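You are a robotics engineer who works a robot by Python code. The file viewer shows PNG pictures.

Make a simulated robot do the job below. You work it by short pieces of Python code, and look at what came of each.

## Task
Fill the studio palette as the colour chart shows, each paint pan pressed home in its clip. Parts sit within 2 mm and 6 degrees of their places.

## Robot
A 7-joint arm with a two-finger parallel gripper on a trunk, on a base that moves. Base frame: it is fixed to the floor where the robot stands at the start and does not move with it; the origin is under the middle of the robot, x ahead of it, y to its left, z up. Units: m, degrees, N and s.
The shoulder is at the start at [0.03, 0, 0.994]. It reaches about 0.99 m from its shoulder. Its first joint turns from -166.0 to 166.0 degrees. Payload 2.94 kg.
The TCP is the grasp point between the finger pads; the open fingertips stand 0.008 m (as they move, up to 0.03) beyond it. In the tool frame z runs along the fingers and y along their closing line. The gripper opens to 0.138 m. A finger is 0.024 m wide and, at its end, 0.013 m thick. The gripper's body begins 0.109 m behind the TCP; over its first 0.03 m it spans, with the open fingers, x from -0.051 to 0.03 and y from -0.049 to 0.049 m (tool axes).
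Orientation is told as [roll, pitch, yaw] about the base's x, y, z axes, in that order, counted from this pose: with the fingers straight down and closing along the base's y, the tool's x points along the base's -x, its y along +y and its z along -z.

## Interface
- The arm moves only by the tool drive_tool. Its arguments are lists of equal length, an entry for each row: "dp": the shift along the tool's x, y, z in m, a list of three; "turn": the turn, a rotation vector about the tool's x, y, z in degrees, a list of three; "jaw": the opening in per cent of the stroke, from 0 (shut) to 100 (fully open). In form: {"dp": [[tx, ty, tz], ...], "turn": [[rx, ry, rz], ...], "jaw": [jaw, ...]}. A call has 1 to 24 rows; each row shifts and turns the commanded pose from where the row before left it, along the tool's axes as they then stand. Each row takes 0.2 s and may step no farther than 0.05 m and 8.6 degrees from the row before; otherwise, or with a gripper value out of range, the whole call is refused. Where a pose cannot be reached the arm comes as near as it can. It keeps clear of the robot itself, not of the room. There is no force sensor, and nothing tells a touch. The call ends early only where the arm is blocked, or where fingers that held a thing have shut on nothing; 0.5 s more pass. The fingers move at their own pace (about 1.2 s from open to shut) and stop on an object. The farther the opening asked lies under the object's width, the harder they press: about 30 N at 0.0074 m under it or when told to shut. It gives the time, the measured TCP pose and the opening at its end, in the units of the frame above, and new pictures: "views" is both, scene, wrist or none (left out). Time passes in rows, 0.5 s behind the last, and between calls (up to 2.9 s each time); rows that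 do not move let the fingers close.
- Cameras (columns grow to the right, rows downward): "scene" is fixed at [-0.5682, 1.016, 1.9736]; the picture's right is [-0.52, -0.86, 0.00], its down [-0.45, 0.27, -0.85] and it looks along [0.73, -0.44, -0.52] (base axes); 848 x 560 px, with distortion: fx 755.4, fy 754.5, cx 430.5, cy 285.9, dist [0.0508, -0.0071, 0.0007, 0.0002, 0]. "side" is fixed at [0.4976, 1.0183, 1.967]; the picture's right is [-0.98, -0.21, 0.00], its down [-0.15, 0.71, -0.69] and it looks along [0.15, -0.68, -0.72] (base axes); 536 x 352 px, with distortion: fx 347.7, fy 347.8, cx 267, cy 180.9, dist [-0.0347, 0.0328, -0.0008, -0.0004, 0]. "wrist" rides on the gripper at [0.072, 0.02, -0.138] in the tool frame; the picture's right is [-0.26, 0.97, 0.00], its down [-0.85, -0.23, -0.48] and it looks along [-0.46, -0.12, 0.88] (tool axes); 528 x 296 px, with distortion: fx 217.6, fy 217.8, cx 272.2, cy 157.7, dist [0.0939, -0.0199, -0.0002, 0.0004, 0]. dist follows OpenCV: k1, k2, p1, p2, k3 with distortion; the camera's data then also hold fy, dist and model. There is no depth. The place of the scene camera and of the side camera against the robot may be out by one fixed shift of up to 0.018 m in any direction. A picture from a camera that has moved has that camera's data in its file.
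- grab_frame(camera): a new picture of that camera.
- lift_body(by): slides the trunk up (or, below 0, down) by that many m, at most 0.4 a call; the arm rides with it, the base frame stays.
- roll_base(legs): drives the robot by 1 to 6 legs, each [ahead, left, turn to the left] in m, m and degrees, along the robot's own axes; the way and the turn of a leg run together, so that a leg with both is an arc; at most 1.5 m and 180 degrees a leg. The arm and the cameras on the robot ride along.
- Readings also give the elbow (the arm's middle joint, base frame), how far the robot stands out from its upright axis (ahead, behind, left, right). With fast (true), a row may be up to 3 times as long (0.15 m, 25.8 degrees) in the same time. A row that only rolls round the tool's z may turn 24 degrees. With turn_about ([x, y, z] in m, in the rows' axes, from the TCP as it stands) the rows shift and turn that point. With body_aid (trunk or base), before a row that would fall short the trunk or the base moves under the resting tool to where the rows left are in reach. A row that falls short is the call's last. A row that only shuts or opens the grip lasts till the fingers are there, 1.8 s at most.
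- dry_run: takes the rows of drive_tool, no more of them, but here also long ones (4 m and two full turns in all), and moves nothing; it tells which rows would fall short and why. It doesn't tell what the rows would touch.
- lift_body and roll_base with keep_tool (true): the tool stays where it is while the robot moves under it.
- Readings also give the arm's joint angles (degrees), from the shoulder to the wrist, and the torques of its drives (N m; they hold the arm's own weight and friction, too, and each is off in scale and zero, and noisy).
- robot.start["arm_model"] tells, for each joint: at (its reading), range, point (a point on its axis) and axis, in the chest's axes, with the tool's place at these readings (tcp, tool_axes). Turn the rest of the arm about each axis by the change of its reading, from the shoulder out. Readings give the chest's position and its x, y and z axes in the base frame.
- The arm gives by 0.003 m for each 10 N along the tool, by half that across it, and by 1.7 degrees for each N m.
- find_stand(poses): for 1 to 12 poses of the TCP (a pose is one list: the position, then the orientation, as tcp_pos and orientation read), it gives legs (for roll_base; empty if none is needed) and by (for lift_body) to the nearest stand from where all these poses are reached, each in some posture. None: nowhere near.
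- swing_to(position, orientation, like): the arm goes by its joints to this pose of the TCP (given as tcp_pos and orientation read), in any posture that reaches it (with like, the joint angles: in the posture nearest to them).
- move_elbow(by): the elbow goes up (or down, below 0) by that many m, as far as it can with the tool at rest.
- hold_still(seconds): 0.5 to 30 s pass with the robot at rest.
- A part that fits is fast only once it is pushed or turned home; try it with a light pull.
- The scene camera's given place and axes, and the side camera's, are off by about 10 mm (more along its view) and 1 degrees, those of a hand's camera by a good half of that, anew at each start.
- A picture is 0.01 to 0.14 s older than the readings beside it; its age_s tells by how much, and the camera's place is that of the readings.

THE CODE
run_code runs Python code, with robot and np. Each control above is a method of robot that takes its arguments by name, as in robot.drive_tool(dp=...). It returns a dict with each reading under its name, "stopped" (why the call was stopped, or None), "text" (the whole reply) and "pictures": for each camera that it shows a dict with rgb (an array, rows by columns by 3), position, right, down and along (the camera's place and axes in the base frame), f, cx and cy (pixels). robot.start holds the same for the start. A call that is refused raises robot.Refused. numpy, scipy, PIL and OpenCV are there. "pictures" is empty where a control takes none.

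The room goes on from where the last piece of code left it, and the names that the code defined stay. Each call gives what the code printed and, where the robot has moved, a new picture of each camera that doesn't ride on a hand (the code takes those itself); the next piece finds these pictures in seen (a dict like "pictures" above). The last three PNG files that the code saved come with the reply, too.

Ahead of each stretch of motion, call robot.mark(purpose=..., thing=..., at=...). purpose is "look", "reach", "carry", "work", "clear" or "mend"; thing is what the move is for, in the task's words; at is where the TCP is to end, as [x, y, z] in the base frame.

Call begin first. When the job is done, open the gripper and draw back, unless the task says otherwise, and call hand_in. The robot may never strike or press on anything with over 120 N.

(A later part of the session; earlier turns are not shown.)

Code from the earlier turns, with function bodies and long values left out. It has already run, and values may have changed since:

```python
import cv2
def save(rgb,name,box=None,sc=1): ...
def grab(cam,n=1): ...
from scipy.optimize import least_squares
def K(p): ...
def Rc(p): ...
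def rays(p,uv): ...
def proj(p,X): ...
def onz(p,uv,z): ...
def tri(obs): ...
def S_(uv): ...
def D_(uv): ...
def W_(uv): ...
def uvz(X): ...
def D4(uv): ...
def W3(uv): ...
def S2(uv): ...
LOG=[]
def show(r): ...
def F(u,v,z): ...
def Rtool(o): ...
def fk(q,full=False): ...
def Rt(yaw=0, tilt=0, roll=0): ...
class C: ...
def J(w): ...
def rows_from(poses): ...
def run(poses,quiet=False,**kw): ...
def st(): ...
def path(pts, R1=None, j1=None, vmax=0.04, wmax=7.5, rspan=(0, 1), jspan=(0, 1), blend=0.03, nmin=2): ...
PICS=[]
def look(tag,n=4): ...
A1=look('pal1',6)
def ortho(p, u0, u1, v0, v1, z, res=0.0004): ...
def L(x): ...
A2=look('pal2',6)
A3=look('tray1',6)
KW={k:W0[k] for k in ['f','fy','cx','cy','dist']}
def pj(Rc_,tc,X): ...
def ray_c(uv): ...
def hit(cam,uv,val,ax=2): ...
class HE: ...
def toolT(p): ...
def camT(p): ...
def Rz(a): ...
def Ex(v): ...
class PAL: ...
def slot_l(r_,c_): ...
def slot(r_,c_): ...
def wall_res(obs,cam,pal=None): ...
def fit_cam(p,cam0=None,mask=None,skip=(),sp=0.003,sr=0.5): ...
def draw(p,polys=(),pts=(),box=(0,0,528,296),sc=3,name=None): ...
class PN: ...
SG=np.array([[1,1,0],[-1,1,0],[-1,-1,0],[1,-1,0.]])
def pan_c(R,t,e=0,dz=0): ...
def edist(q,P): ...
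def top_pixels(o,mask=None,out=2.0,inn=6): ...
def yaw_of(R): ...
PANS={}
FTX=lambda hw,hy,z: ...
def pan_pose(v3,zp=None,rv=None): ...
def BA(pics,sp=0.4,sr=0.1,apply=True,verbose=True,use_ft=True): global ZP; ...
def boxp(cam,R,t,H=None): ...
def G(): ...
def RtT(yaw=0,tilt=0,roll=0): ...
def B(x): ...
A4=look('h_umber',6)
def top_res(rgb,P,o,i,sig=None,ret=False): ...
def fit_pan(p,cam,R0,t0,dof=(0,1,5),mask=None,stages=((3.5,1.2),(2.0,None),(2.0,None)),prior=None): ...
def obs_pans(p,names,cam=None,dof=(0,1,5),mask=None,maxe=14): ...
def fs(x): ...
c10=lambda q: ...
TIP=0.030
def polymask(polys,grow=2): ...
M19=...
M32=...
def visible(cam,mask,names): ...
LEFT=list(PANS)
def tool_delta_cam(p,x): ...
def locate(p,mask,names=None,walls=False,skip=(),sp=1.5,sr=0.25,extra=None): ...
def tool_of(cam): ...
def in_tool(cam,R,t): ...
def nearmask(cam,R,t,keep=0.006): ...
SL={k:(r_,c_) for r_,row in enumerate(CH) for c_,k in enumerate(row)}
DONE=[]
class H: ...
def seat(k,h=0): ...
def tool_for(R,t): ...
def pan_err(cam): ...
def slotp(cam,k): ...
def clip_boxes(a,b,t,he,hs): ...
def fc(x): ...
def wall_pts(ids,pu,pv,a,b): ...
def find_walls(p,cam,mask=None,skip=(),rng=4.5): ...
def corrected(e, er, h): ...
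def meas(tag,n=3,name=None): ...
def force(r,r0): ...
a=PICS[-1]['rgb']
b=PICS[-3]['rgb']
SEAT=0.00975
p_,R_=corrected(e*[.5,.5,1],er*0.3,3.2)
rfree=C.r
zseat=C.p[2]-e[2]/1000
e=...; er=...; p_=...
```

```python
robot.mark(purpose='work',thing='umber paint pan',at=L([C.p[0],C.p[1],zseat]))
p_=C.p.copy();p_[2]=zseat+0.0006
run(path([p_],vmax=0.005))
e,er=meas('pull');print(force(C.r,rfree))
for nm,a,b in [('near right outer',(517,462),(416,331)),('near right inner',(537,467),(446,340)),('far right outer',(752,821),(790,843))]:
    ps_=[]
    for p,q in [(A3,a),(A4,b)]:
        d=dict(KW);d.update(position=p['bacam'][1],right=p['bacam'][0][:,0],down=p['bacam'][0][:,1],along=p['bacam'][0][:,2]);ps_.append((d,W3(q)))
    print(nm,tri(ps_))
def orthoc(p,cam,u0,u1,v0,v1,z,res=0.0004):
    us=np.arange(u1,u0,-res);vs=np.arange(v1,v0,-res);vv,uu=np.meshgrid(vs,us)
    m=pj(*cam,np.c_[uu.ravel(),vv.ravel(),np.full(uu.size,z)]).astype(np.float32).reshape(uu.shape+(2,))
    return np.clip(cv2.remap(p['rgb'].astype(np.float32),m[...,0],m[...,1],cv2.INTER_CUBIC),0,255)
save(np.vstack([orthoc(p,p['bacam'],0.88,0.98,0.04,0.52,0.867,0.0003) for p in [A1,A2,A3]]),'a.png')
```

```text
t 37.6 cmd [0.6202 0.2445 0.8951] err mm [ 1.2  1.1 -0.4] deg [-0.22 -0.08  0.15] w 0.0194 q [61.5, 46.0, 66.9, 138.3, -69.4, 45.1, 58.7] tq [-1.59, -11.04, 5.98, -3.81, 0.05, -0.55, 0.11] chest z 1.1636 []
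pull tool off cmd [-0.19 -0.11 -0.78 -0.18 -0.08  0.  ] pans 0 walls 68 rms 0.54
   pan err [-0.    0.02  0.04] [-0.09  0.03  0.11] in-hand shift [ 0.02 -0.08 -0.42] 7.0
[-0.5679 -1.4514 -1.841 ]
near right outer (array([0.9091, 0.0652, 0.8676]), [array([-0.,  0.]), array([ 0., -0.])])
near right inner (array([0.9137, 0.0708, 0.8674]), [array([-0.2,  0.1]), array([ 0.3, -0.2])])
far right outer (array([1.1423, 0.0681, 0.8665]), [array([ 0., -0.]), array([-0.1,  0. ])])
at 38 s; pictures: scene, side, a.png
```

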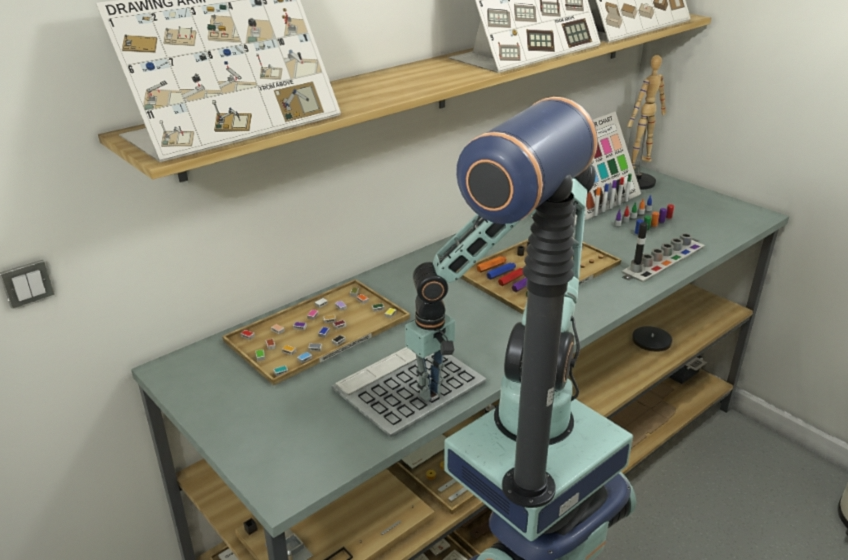

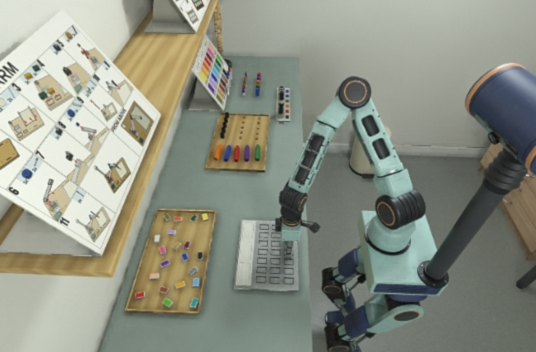

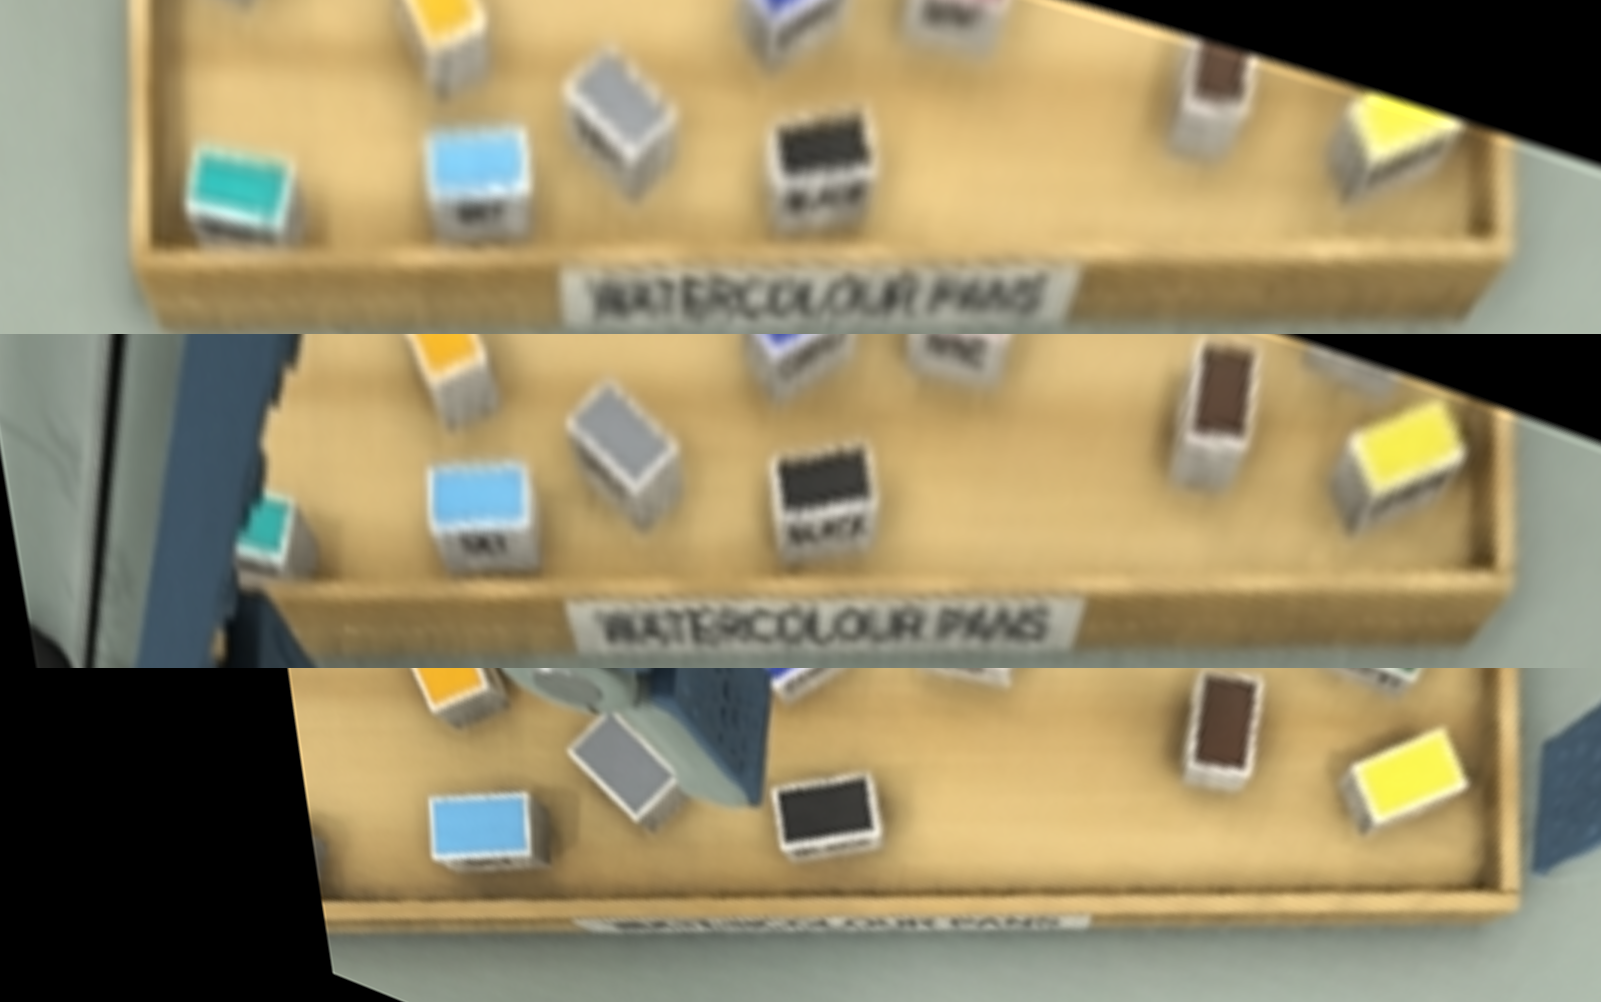

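```python
SH=np.array([0.304,0.264,1.1645])
def wrap(a): return (a+180)%360-180
def grasp_geom(k,long_,tilt):
    # returns depth of the lowest fingertip corner and its place behind the pan centre
    depth=0.0042 if long_ else 0.0062
    if tilt>0.5: depth=min(0.0046 if long_ else 0.0072,depth+0.012*np.sin(np.radians(tilt)))
    span=min(0.024*np.cos(np.radians(tilt)),depth/np.tan(np.radians(max(tilt,.01))))
    back=span/2 if tilt<=0.5 else min(span/2,span/2-depth*np.tan(np.radians(tilt))/2)-(0.001 if tilt>5 else 0)
    return depth,back
def grasp_pose(k,yaw,tilt,long_,t=None,side=0):
    t=pan_pose(PANS[k])[1] if t is None else t
    Q=RtT(yaw,tilt);Q0=RtT(yaw,0);depth,back=grasp_geom(k,long_,tilt)
    corner=t+Q0[:,0]*back+Q0[:,2]*depth+Q0[:,1]*side
    return Q,corner-Q@np.array([0.012,0,TIP])
def rect(c,yaw,a,b,n=9):
    R=Rz(yaw)[:2,:2];q=SG[:,:2]*[a,b];pts=np.vstack([np.linspace(q[i],q[(i+1)%4],n) for i in range(4)]);return c+pts@R.T
def sd_rect(P,c,yaw,a,b):
    d=np.abs((P-c)@Rz(yaw)[:2,:2])-[a,b];return np.linalg.norm(np.maximum(d,0),axis=1)+np.minimum(d.max(1),0)
def clearance(k,yaw,tilt,long_,others):
    c=PANS[k][:2];hw=0.015 if long_ else 0.0095;depth,back=grasp_geom(k,long_,tilt);R=Rz(yaw)[:2,:2];out=[]
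    tt=np.tan(np.radians(max(tilt,.01)));x0=-back-(depth+.002)*tt;x1=-back+min(0.024,(depth+.002)/tt)
    for s_ in (1,-1):
        fc_=c+R@[(x0+x1)/2,s_*(hw+0.0065)];P=rect(fc_,yaw,(x1-x0)/2,0.0065)
        d={'front':(P[:,0]-(0.9137-0.01*(P[:,1]-.07))).min(),'back':((1.137-0.01*(P[:,1]-.07))-P[:,0]).min(),'right':(P[:,1]-(0.0708+.01*(P[:,0]-.91))).min(),'left':(0.476+.01*(P[:,0]-.91)-P[:,1]).min()}
        for o in others:
            if o!=k:d[o]=sd_rect(P,PANS[o][:2],PANS[o][2],.015,.0095).min()
        m=min(d,key=d.get);out.append((m,round(float(d[m])*1000,1)))
    return out
def need_tilt(k,yaw,long_,reach=0.704):
    for tilt in np.arange(0,45,0.5):
        Q,g=grasp_pose(k,yaw,tilt,long_);w=g-Q[:,2]*0.272
        if max(np.linalg.norm(w-SH),np.linalg.norm(w+[0,0,.035]-SH))<=reach:return float(tilt)
def options(k):
    out=[]
    for j in range(4):
        yaw=wrap(PANS[k][2]+90*j)
        if abs(yaw)>95:continue
        tl=need_tilt(k,yaw,j%2)
        if tl is not None: out.append((['short','long'][j%2],round(float(yaw)),tl,clearance(k,yaw,tl,j%2,LEFT)))
    return out
for k in LEFT:print(k,SL[k],options(k))
```

```text
scarlet (0, 3) [('short', 15, 25.0, [('back', 8.9), ('back', 1.0)])]
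leaf (1, 6) [('short', -24, 8.0, [('left', -1.2), ('sienna', 8.9)]), ('long', 66, 10.0, [('left', -0.0), ('sienna', 11.4)])]
sienna (2, 2) [('short', -22, 10.0, [('leaf', 10.1), ('amber', 14.0)]), ('long', 68, 17.0, [('leaf', 7.8), ('peach', 24.9)])]
peach (0, 6) [('short', 7, 16.0, [('sienna', 25.3), ('violet', 11.9)])]
amber (0, 1) [('short', 23, 0.0, [('sienna', 25.2), ('sienna', 26.4)]), ('long', -67, 0.0, [('sienna', 8.0), ('sky', 12.6)])]
teal (1, 4) [('short', 79, 0.0, [('front', -8.0), ('left', 17.1)]), ('long', -11, 0.0, [('left', -2.8), ('front', -0.9)])]
sky (1, 3) [('short', -87, 0.0, [('amber', 12.7), ('front', -0.3)]), ('long', 3, 0.0, [('front', 9.5), ('grey', 5.6)]), ('short', 93, 0.0, [('front', -0.3), ('amber', 12.7)])]
grey (2, 4) [('short', 45, 0.0, [('sky', 4.5), ('black', 25.2)]), ('long', -45, 0.0, [('sky', 14.4), ('front', 12.7)])]
violet (1, 0) [('short', 36, 12.0, [('peach', 16.5), ('rose', 19.7)]), ('long', -54, 22.0, [('peach', 16.4), ('rose', 28.9)])]
rose (0, 5) [('short', -59, 34.5, [('back', 31.3), ('ochre', 10.9)]), ('long', 31, 17.5, [('violet', 19.4), ('white', 13.6)])]
white (2, 6) [('long', 7, 22.5, [('back', 13.8), ('back', 9.0)])]
cobalt (1, 2) [('short', -57, 0.0, [('wine', 31.9), ('wine', 13.9)]), ('long', 33, 0.0, [('black', 23.0), ('wine', 5.5)])]
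ochre (2, 1) [('short', 63, 13.0, [('wine', 2.0), ('rose', 17.8)]), ('long', -27, 5.5, [('rose', 10.9), ('wine', 8.3)])]
wine (0, 4) [('short', 79, 0.0, [('cobalt', 19.7), ('ochre', 0.7)]), ('long', -11, 0.0, [('cobalt', 3.8), ('ochre', 18.6)])]
black (2, 5) [('short', -81, 0.0, [('cobalt', 17.0), ('front', 2.1)]), ('long', 9, 0.0, [('front', 10.1), ('front', 16.5)])]
lilac (1, 1) [('short', -5, 12.5, [('white', 21.9), ('orange', 31.7)])]
olive (2, 0) [('short', -50, 29.5, [('back', 14.4), ('orange', 5.9)])]
orange (0, 2) [('short', 1, 12.5, [('olive', 14.8), ('olive', 15.2)])]
forest (1, 5) [('short', 66, 3.0, [('lemon', 9.4), ('right', 12.9)]), ('long', -24, 0.5, [('orange', 25.5), ('right', 2.8)])]
lemon (0, 0) [('short', -67, 0.0, [('forest', 3.5), ('right', 5.7)]), ('long', 23, 0.0, [('front', 13.4), ('right', -5.2)])]
at 38 s; pictures: none, as the robot has not moved
```

```python
def seat_of(k): return PAL.R,slot(*SL[k])+PAL.R[:,2]*SEAT
def pose_of(k): return seat_of(k) if k in DONE else pan_pose(PANS[k])
ROUGH={'scarlet','sienna','peach','leaf','teal'}
def visible(cam,mask,names):
    out=[]
    for k in names:
        R,t=pose_of(k);c=(t-cam[1])@cam[0]
        if c[2]<0.03 or np.hypot(*c[:2])/c[2]>1.3: continue
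        q=pj(*cam,pan_c(R,t,-0.002))
        if q.min()<3 or q[:,0].max()>524 or q[:,1].max()>292: continue
        m=np.zeros((296,528),np.uint8);cv2.fillPoly(m,[np.round(q).astype(np.int32)],1)
        if (mask&(m>0)).any():continue
        out.append(k)
    return out
def locate(p,mask,pal=False,x0=None,sp=2.0,sr=0.3,quiet=False):
    x=np.zeros(6) if x0 is None else np.array(x0,float);xp=x.copy();cam=tool_delta_cam(p,x)
    skip=[SL[k] for k in DONE]+([SL[H.k]] if H.k else [])
    for it,rng in enumerate([4,2.5] if pal else [0]):
        ob={}
        for k in visible(cam,mask,DONE if pal else LEFT):
            R,t,d,e,col=fit_pan(p,cam,*pose_of(k),stages=((3.5,1.2),(2.0,None),(2.0,None)) if it==0 else ((2.0,None),))
            if e<12 and np.abs(d[:2]).max()<6:ob[k]=pj(*cam,pan_c(R,t))
        p['sobs' if pal else 'pobs']=ob
        p['wobs']=find_walls(p,cam,mask,skip,rng) if pal else np.zeros((0,6))
        def f(x):
            cam=tool_delta_cam(p,x);o=[(x-xp)[:3]/sp,(x-xp)[3:]/sr]
            if len(p['wobs']):o.append(wall_res(p['wobs'],cam)/0.2)
            for k,q in ob.items():
                if pal or k not in ROUGH:o.append((pj(*cam,pan_c(*pose_of(k)))-q).ravel()/0.3)
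            return np.concatenate(o)
        so=least_squares(f,x,loss='soft_l1');x=so.x;cam=tool_delta_cam(p,x)
    p['cam']=cam;p['x']=x;p['sdx']=np.sqrt(np.diag(np.linalg.inv(so.jac.T@so.jac)))
    p['info']='off %s pans %d walls %d rms %.2f sdz %.2f'%(np.round(x,2),len(ob),len(p['wobs']),np.sqrt(np.mean(np.r_[f(x)[6:],0]**2)),p['sdx'][2])
    if not quiet:print(p['tag'],p['info'])
    return cam
M1932=M19|M32
class N: pass
def approach(k,long_=False,tilt=0,yaw=None,open_=None,side=0,hov=0.016):
    y0=PANS[k][2]+90*long_;y=wrap(2*y0)/2 if yaw is None else y0+180*round((yaw-y0)/180)
    N.k,N.long,N.tilt,N.dyaw,N.side=k,long_,tilt,y-PANS[k][2],side
    N.open=open_ or (0.039 if long_ else 0.029)
    Q,g=grasp_pose(k,y,tilt,long_,side=side);cur=uvz(C.p)
    if H.k:
        robot.mark(purpose='clear',thing=H.k+' paint pan',at=L(B(cur+[0,0,0.012])))
        jr=J(C.r['width']+0.0040)
        run([(C.p.copy(),C.R,jr),(B(cur+[0,0,0.004]),C.R,jr),(B(cur+[0,0,0.012]),C.R,jr)],quiet=True)
        DONE.append(H.k);H.k=None
    robot.mark(purpose='reach',thing=k+' paint pan',at=L(B(g)))
    ps=path([B(cur+[0,0,0.05]),B(g+[0,0,0.045]),B(g+[0,0,hov])],B(Q),J(N.open),rspan=(0.06,0.88),jspan=(0.2,0.25),blend=0.05)
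    d=robot.dry_run(**rows_from(ps))['text']
    if 'every row' not in d: print(d);raise RuntimeError('reach')
    run(ps)
    return sight()
def sight():
    k=N.k;p=look('h_'+k,3);cam=locate(p,M1932)
    R,t,x,e,col=fit_pan(p,cam,*pan_pose(PANS[k]),mask=finger_mask(p['w']))
    print('   target',k,np.round(x,2),round(e,1),np.round(col[0]))
    N.R,N.t,N.pic=R,t,p
    draw(p,sum([boxp(cam,*pan_pose(PANS[j]))[:1] for j in LEFT],[])+boxp(cam,R,t),name='h.png',sc=2)
def finger_mask(w):
    m=np.zeros((296,528),np.uint8)
    for s_ in(1,-1):
        for (y0,y1,z0,z1) in [(0,0.013,0.03,-0.05),(0.004,0.024,0.012,-0.1)]:
            X=[[x,s_*(w/2+y),z] for x in(-.0125,.0125) for y in(y0,y1) for z in(z0,z1)]
            cv2.fillConvexPoly(m,cv2.convexHull(np.round(pj(HE.R,HE.t,X)).astype(np.int32)),1)
    return cv2.dilate(m,np.ones((3,3),np.uint8))>0
approach('cobalt')
```

```text
t 41.9 cmd [0.9915 0.2804 0.905 ] err mm [-0.8 -0.3  0.6] deg [-0.11  0.11  0.19] w 0.0295 q [14.6, 75.4, 51.1, 42.1, -50.7, 77.3, 74.8] tq [-0.79, -24.3, 4.9, -5.43, -0.1, -0.06, 0.04] chest z 1.1636 []
h_cobalt off [-0.69 -1.62  0.47 -0.42  0.02 -0.22] pans 4 walls 0 rms 0.52 sdz 0.22
   target cobalt [-0.18  0.17 -0.11] 6.7 [ 44.  56. 119.]
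at 42 s; pictures: scene, side, h.png
```

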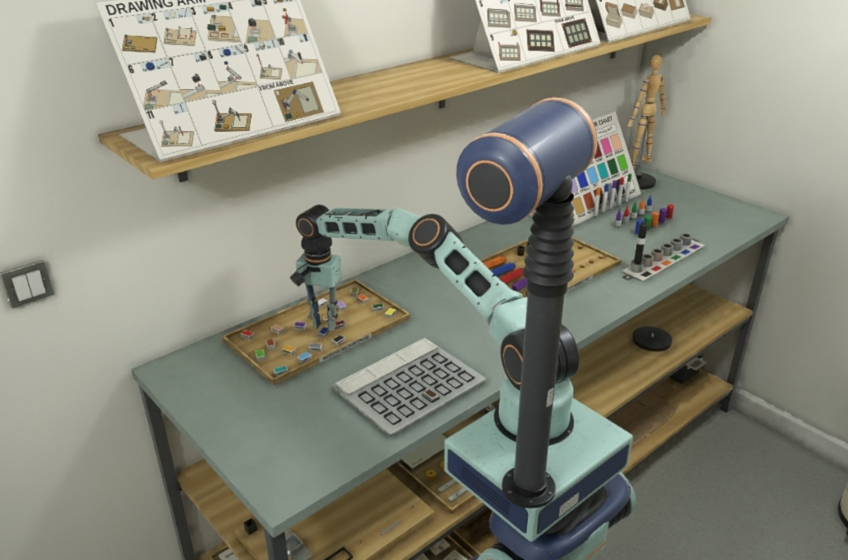

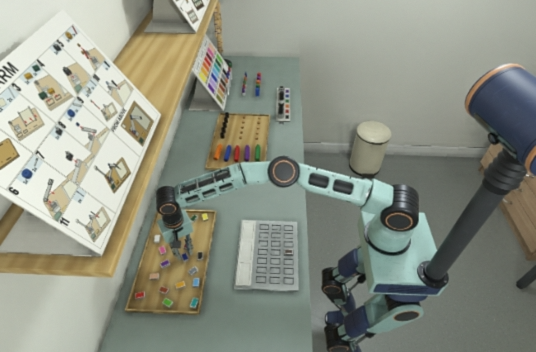

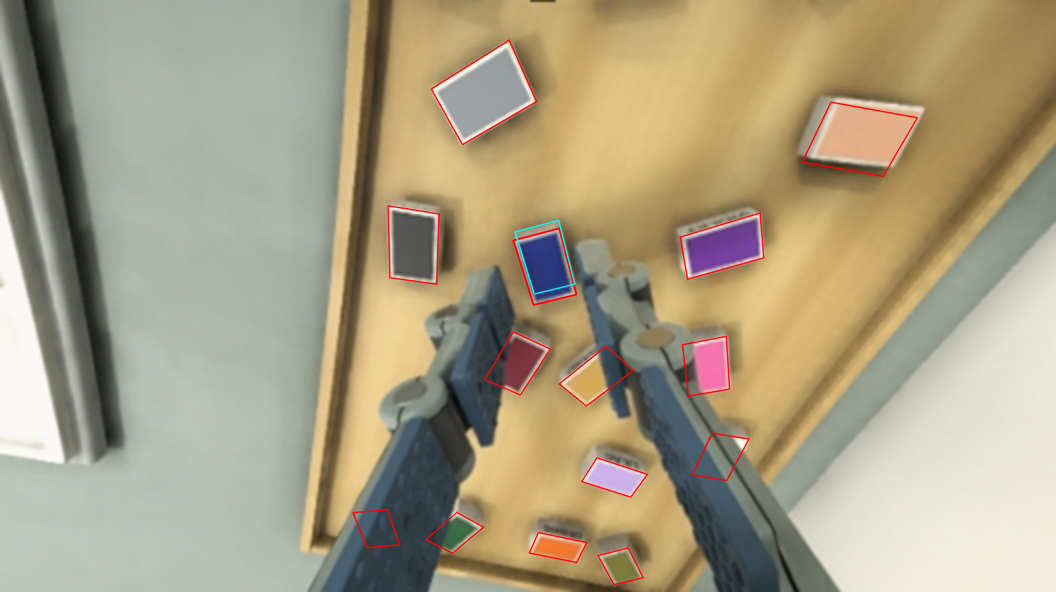

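```python
def grasp_cmd(gain=0.8,dz=0):
    x=N.pic['x'];Q,g=grasp_pose(N.k,yaw_of(N.R)+N.dyaw,N.tilt,N.long,t=N.t,side=N.side)
    return B(g-gain*x[:3]/1000+[0,0,dz]),B(Ex(-gain*x[3:])@Q)
def grasp(close=True):
    p_,R_=grasp_cmd()
    ps=path([p_],R_,vmax=0.012)
    run(ps+([(p_,R_,0)] if close else []),quiet=True)
    if close: held()
def held():
    k=N.k;LEFT.remove(k);w=C.r['width']
    H.mask=finger_mask(w)|M32 if N.long else M19
    p=look('g_'+k,3);cam=locate(p,H.mask,x0=N.pic['x'],sp=0.7,sr=0.2)
    Q,s_=tool_of(cam)
    # pads square the pan to the closing axis; its pitch stays that of the tray
    n=N.R[:,2];y=Q[:,1];n=n-y*(n@y);n/=np.linalg.norm(n);R=np.c_[np.cross(y,n),y,n]
    if N.long: R=R@Rz(90)
    t=N.t-y*((N.t-s_)@y+0.00025)
    R2,t2,x,e,col=fit_pan(p,cam,R,t,dof=(0,1),mask=H.mask)
    H.R,H.t=in_tool(cam,R,t2);H.k=k;H.flip=0;H.long=N.long;H.tilt=N.tilt;H.pic=p
    print('   held',k,'w',w,'fit shift',np.round(x,2),round(e,1),'in tool',np.round(H.t*1000,2))
    draw(p,boxp(cam,R,t2),box=(200,90,340,190),sc=5,name='g.png')
    assert abs(w-(0.0304 if N.long else 0.0194))<0.0015 and np.abs(x).max()<0.8
def carry(flip=0,h=0.0095,**kw):
    H.flip=flip;Q,s_=tool_for(*seat(H.k,h));cur=uvz(C.p);s_=s_-OFFP/1000
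    robot.mark(purpose='carry',thing=H.k+' paint pan',at=L(B(s_-[0,0,h])))
    ps=path([B(cur+[0,0,0.045]),B(s_+[0,0,0.035]),B(s_)],B(Q),rspan=(0.08,0.88),blend=0.05)
    d=robot.dry_run(**rows_from(ps))['text']
    if 'every row' not in d and not kw: print(d);raise RuntimeError('reach')
    run(ps,**kw);H.x=None
    return meas('over',name='p.png')
OFFP=np.array([-0.3,-0.6,0.2])
def meas(tag,n=3,name=None):
    p=look(tag+'_'+H.k,n);x0=None
    if tag in('press','pull'):
        Q,s_=tool_for(*seat(H.k));x0=np.r_[(s_-toolT(p)[1])*1000,H.x[3:]]
    elif H.x is not None: x0=H.x
    cam=locate(p,H.mask,pal=True,x0=x0,quiet=True);e,er,R,t=pan_err(cam)
    if tag not in('press','pull'):H.x=p['x']
    x,ee=fit_pan(p,cam,R,t,dof=(0,1),mask=H.mask)[2:4]
    print(' ',tag,'ERR',np.round(e,2),np.round(er,2),'| slip',np.round(x,2),round(ee,1),'|',p['info'])
    if name: draw(p,boxp(cam,R,t)+[(q,(255,255,0)) for q in p['sobs'].values()],pts=p['wobs'][:,1:3],sc=2,name=name)
    H.e,H.er,H.slip=e,er,x
    return e,er
grasp();carry();
```

```text
g_cobalt off [ 1.67 -0.34  0.03 -0.37 -0.05 -0.35] pans 4 walls 0 rms 0.59 sdz 0.21
   held cobalt w 0.0194 fit shift [0.11 0.04] 6.5 in tool [ 0.32 -0.21 23.45]
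t 46.5 cmd [0.6662 0.282  0.9024] err mm [ 0.6  0.3 -0.2] deg [ 0.03 -0.25 -0.23] w 0.0194 q [51.7, 47.7, 65.6, 130.0, -65.0, 48.0, 59.3] tq [-0.39, -12.18, 6.06, -3.32, -0.13, -0.1, 0.05] chest z 1.164 []
  over ERR [0.55 0.51 8.25] [ 0.06 -0.3  -0.3 ] | slip [0.05 0.03] 7.8 | off [ 0.13 -0.12 -1.05  0.06 -0.3  -0.3 ] pans 1 walls 80 rms 0.66 sdz 0.08
at 46 s; pictures: scene, side, g.png, p.png
```

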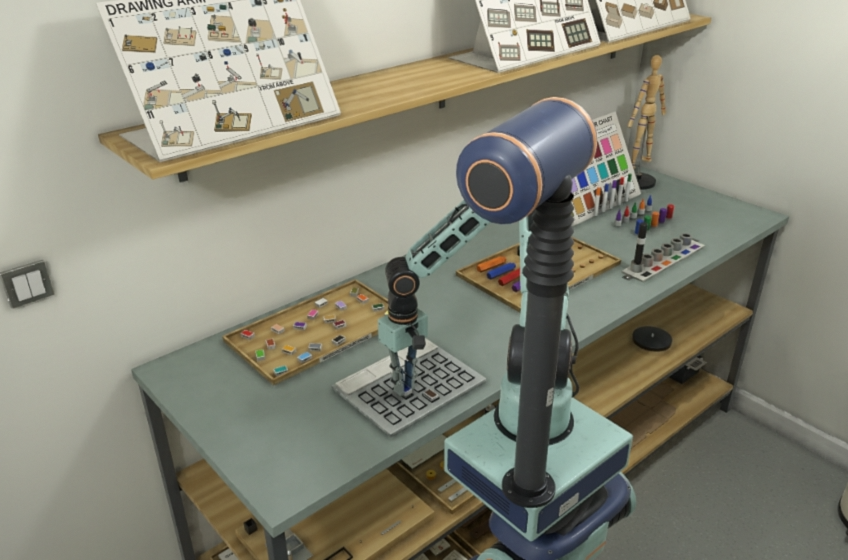

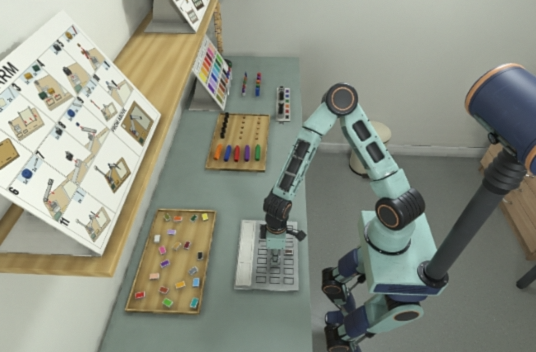

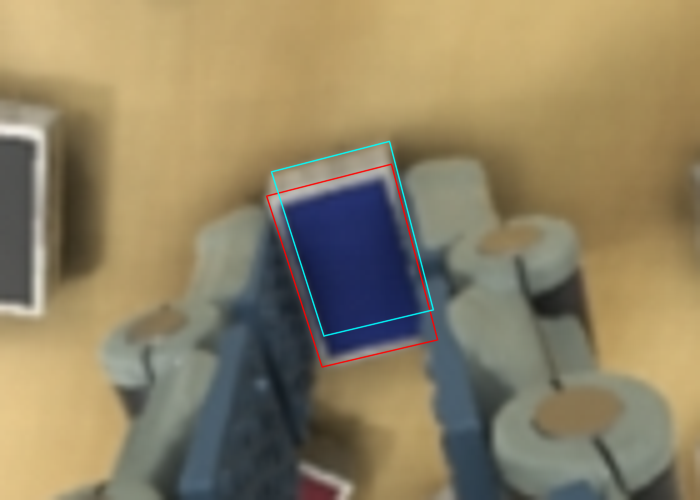

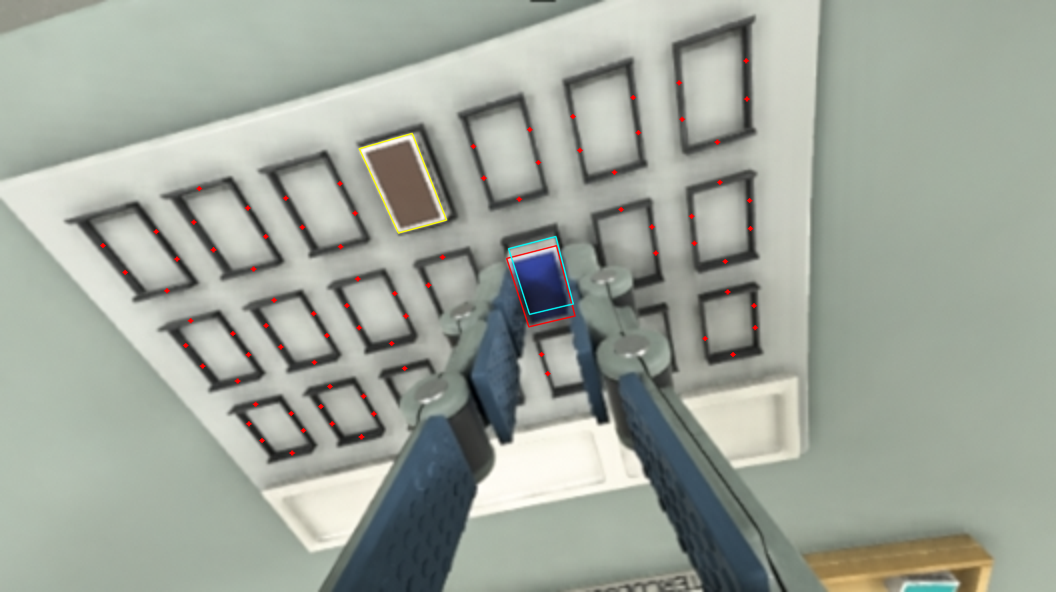

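```python
OFFP=np.array([-0.1,-0.4,-0.2])
RES={}
def insert():
    e,er=H.e,H.er
    for i in range(3):
        if abs(e[0])<0.9 and abs(e[1])<1.6 and abs(er[2])<1.0:break
        p_,R_=corrected(e*[.75,.75,1],er*0.6,max(6.8,e[2]-2));run(path([p_],R_,vmax=0.005,nmin=1),quiet=True);e,er=meas('over')
    p_,R_=corrected(e*[.75,.7,1],er*0.5,3.3);run(path([p_],R_,vmax=0.005),quiet=True);e,er=meas('mouth')
    assert e[2]<4.5 and np.abs(H.slip).max()<0.4,'caught on the clip'
    for i in range(2):
        if abs(e[1])<0.6:break
        p_,R_=corrected(e*[.5,.6,1],er*0.3,3.0);run([(p_,R_,0)],quiet=True);e,er=meas('mouth')
    press()
def give(Fz):
    z=C.R[:,2];Cm=0.00015*np.eye(3)+0.00015*np.outer(z,z);return Cm@np.array([0,0,Fz])
def press(Fz=16):
    e,er=H.e,H.er;H.rfree=C.r
    ps_,R_=corrected(e*[.5,.6,1],er*0,0);H.ps=ps_
    robot.mark(purpose='work',thing=H.k+' paint pan',at=L(ps_))
    run([(ps_+[0,0,.0022],R_,0),(ps_+[0,0,.0004],R_,0),(ps_+give(-Fz*.5),R_,0),(ps_+give(-Fz),R_,0)],quiet=True)
    H.e1,_=meas('press');f1=force(C.r,H.rfree);print('    press force',np.round(f1,1))
    assert abs(H.e1[2])<0.9 and np.abs(H.e1[:2]).max()<0.5,'not seated'
    pull()
def pull(Fz=2.0):
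    run(path([H.ps+give(Fz)],vmax=0.005),quiet=True)
    e2,_=meas('pull',name='p.png');f2=force(C.r,H.rfree)
    lag=PICS[-1]['x'][2]-H.x[2]
    print('    pull force',np.round(f2,1),'moved',np.round(e2-H.e1,2),'held back',round(lag,2));RES[H.k]=(H.e1,e2,f2,lag)
    assert np.abs(e2-H.e1).max()<0.2,'came up'
insert()
```

```text
mouth ERR [0.67 0.49 4.67] [-0.26  0.03  0.12] | slip [0.06 0.03] 8.1 | off [ 0.73  0.34  0.32 -0.23 -0.13 -0.03] pans 1 walls 78 rms 0.68 sdz 0.08
Traceback (most recent call last):
  File "code37", line 31, in <module>
    insert()
    ~~~~~~^^
  File "code37", line 10, in insert
    assert e[2]<4.5 and np.abs(H.slip).max()<0.4,'caught on the clip'
           ^^^^^^^^^^^^^^^^^^^^^^^^^^^^^^^^^^^^^
AssertionError: caught on the clip
at 47 s; pictures: scene, side
```

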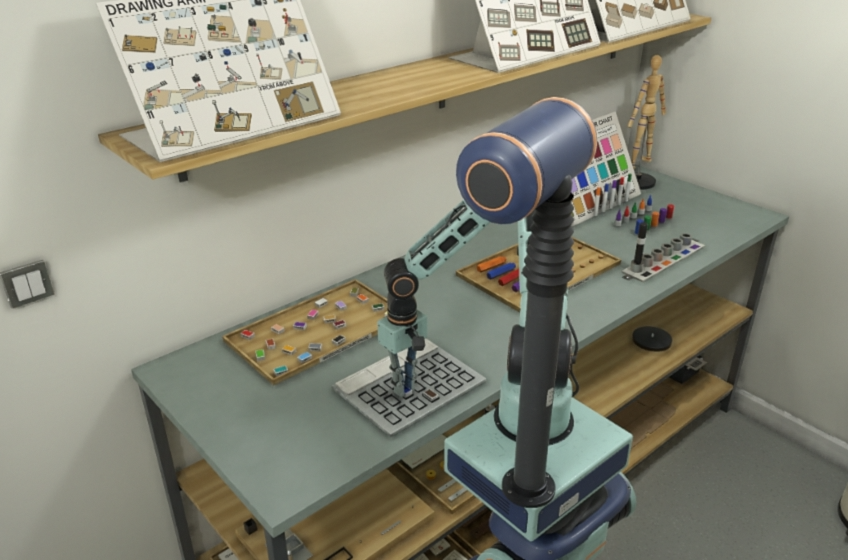

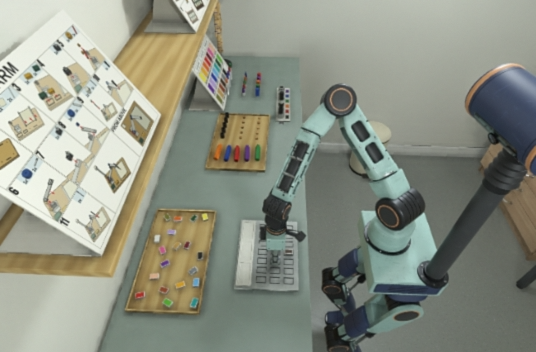

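```python
print(force(LOG[-1][3],LOG[-2][3]))
for l in LOG[-2:]:print(l[3]['joint torques'],l[3]['joint angles'],l[3]['chest position'])
meas('mouth');
```

```text
[ 0.3819  0.2205 -1.8344]
[-0.39, -12.18, 6.06, -3.32, -0.13, -0.1, 0.05] [51.7, 47.7, 65.6, 130.0, -65.0, 48.0, 59.3] [0.2242, 0.3084, 1.164]
[-0.18, -12.66, 6.36, -3.27, -0.11, -0.02, 0.03] [51.0, 48.1, 64.9, 129.7, -65.4, 48.1, 59.3] [0.2243, 0.3084, 1.164]
  mouth ERR [0.68 0.49 4.67] [-0.26  0.03  0.12] | slip [0.06 0.03] 7.7 | off [ 0.74  0.34  0.32 -0.23 -0.12 -0.03] pans 1 walls 78 rms 0.68 sdz 0.08
at 47 s; pictures: none, as the robot has not moved
```

```python
OFFP=np.array([0.0,0.0,0.0])
def insert(first=True):
    e,er=H.e,H.er;r0=C.r
    g=0.55 if first else 0.8
    for i in range(7):
        if e[2]<4.2 and abs(e[1])<0.55 and abs(er[2])<1:break
        if e[2]>5.6 and (abs(e[0])>1.0 or abs(e[1])>1.8 or abs(er[2])>1.0): h=max(6.6,e[2]-2.5)
        else: h=3.3 if e[2]>4.2 else 3.0
        p_,R_=corrected(e*[g,g,1],er*(0.25 if np.abs(er).max()<0.6 else 0.7),h);run(path([p_],R_,vmax=0.005,nmin=1),quiet=True);e,er=meas('mouth');g=0.8
        f=force(C.r,r0)
        if f[2]>3.5 or e[2]-h>1.0:print('    force',np.round(f,1))
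        assert not(f[2]>4.5 and e[2]-h>0.9) and np.abs(H.slip).max()<0.45,'caught on the clip'
    else: raise RuntimeError('no convergence')
    press()
insert(False)
```

```text
mouth ERR [-0.07 -0.36  3.56] [-0.16 -0.1  -0.02] | slip [0.05 0.04] 8.0 | off [ 0.49 -0.13  0.58 -0.19 -0.24 -0.14] pans 1 walls 78 rms 0.71 sdz 0.08
  press ERR [ 0.06  0.01 -0.08] [-0.08 -0.13  0.  ] | slip [0.03 0.05] 7.9 | off [ 0.56 -0.01  5.3  -0.12 -0.28 -0.12] pans 1 walls 78 rms 0.68 sdz 0.07
    press force [-1.3 -0.4 15.6]
  pull ERR [ 0.07  0.02 -0.03] [ 0.04 -0.13 -0.01] | slip [0.03 0.03] 8.0 | off [ 0.58 -0.05 -0.06  0.   -0.27 -0.13] pans 1 walls 79 rms 0.69 sdz 0.07
    pull force [ 0. -0. -1.] moved [0.01 0.01 0.05] held back -0.63
at 50 s; pictures: scene, side, p.png
```

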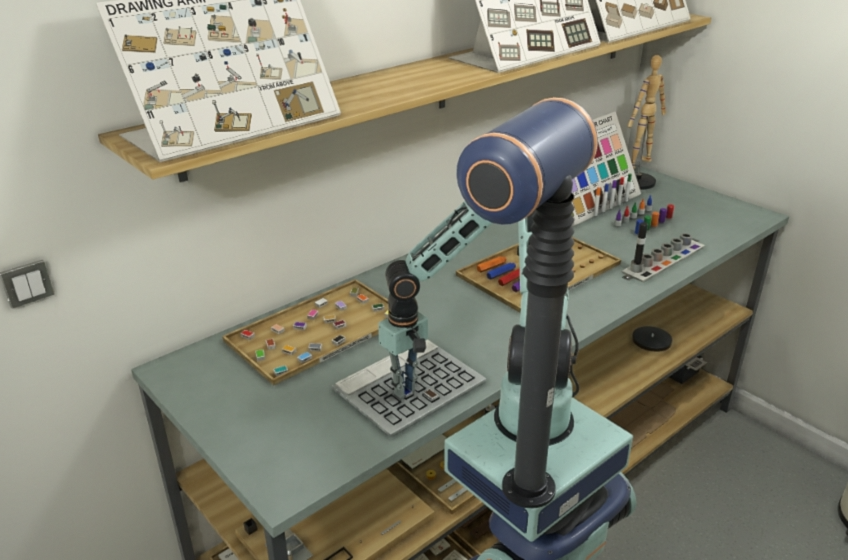

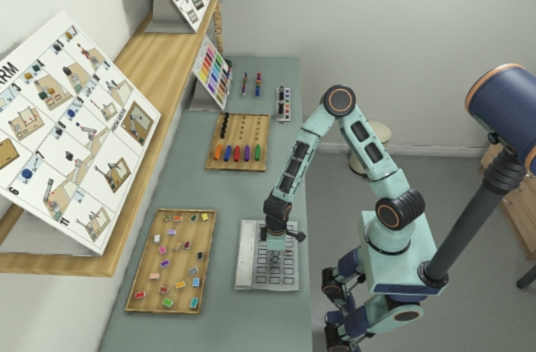

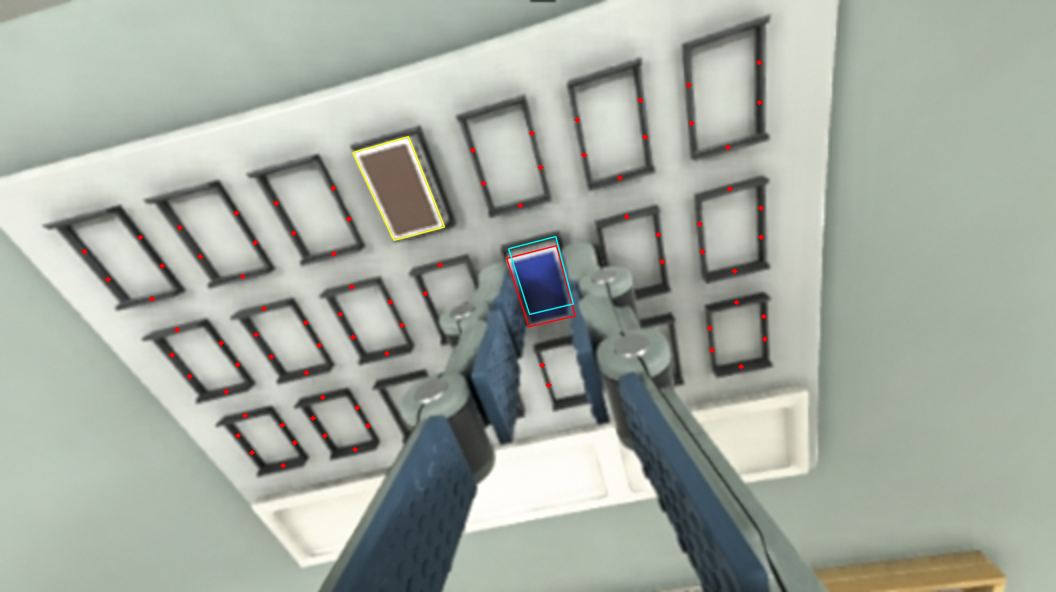

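```python
approach('amber')
```

```text
t 53.8 cmd [0.9853 0.3892 0.9049] err mm [1.4 0.8 0.6] deg [ 0.03  0.08 -0.22] w 0.029 q [5.6, 79.7, 61.1, 37.5, -60.6, 81.5, 3.9] tq [-0.13, -25.01, 5.22, -4.4, -0.17, -0.04, 0.04] chest z 1.1643 []
h_amber off [ 1.53 -0.42 -0.42 -0.23  0.03 -0.41] pans 8 walls 0 rms 0.45 sdz 0.39
   target amber [-0.08 -0.02 -0.32] 7.2 [195. 146.  51.]
at 54 s; pictures: scene, side, h.png
```

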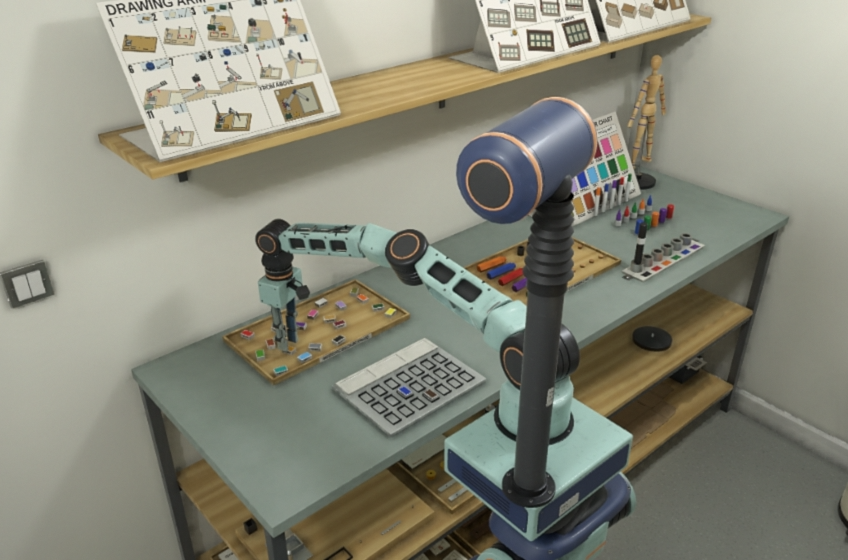

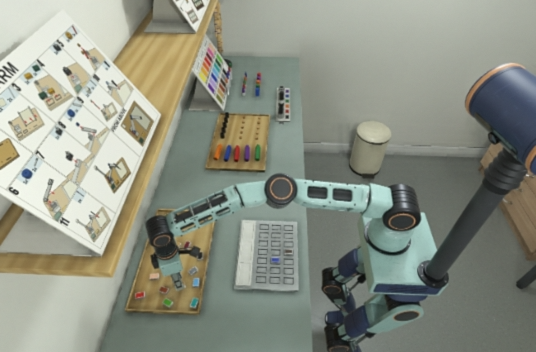

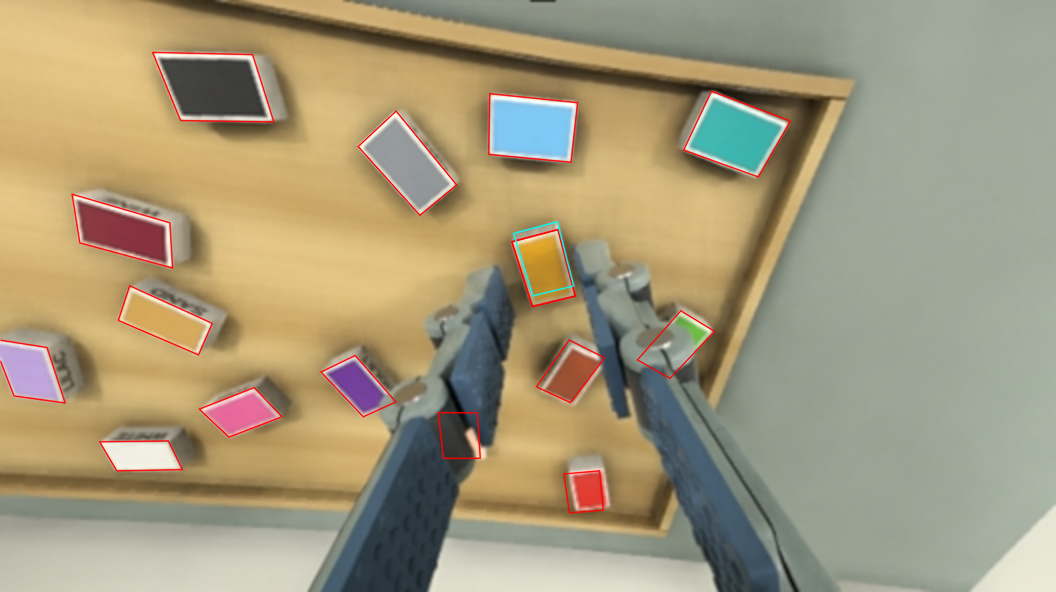

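```python
def upd(p,names=None):
    for k,q in p['pobs'].items():
        if k in (names or ROUGH):
            X=hit(p['cam'],q,pan_pose(PANS[k])[1][2]);d=X[0]-X[1];n=np.r_[X.mean(0)[:2],np.degrees(np.arctan2(d[1],d[0]))];print(k,PANS[k],'->',n);PANS[k]=n;ROUGH.discard(k)
Hc=[p for p in PICS if p['tag']=='h_cobalt'][0];Ha=N.pic
upd(Hc);upd(Ha)
save(orthoc(Ha,Ha['cam'],0.89,1.19,0.2,0.5,0.8672,0.0003),'a.png')
grasp();carry();insert()
```

```text
scarlet [ 1.1126  0.4288 15.    ] -> [ 1.1104  0.4315 17.5172]
g_amber off [ 1.03 -1.6  -0.69 -0.43 -0.05 -0.45] pans 10 walls 0 rms 0.49 sdz 0.15
   held amber w 0.0191 fit shift [0.07 0.2 ] 11.6 in tool [-0.75 -0.05 23.44]
t 58.2 cmd [0.7118 0.3184 0.9026] err mm [-1.2  1.4  1.6] deg [-0.27  0.05  0.17] w 0.0191 q [42.7, 51.3, 64.4, 120.5, -62.6, 52.9, 59.1] tq [-0.11, -13.28, 6.92, -3.55, -0.09, -0.07, -0.01] chest z 1.1638 []
  over ERR [-1.    0.64 11.44] [-0.22  0.03 -0.03] | slip [ 0.12 -0.22] 9.0 | off [-0.99  0.73  1.94 -0.22  0.03 -0.03] pans 1 walls 70 rms 0.71 sdz 0.17
  mouth ERR [ 0.95 -0.39  7.18] [-0.21  0.08 -0.05] | slip [ 0.1  -0.25] 9.2 | off [ 0.43  0.07  0.18 -0.27  0.09 -0.05] pans 1 walls 66 rms 0.68 sdz 0.19
  mouth ERR [0.13 0.21 3.66] [ 0.21 -0.29 -0.07] | slip [ 0.07 -0.21] 9.9 | off [ 0.23  0.21  0.54  0.1  -0.26 -0.09] pans 1 walls 67 rms 0.70 sdz 0.17
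  press ERR [-0.13  0.08  0.39] [ 0.07 -0.32 -0.04] | slip [ 0.08 -0.22] 9.2 | off [ 0.01  0.26  5.73 -0.04 -0.29 -0.06] pans 1 walls 67 rms 0.72 sdz 0.17
    press force [-0.1 -0.9 13.9]
  pull ERR [-0.09  0.08  0.42] [ 0.02 -0.16 -0.02] | slip [ 0.08 -0.22] 9.7 | off [ 0.12  0.28  0.36 -0.08 -0.13 -0.04] pans 1 walls 66 rms 0.71 sdz 0.17
    pull force [-0.4  1.4 -1.1] moved [ 0.04 -0.    0.03] held back -0.18
at 62 s; pictures: scene, side, a.png, g.png, p.png
```

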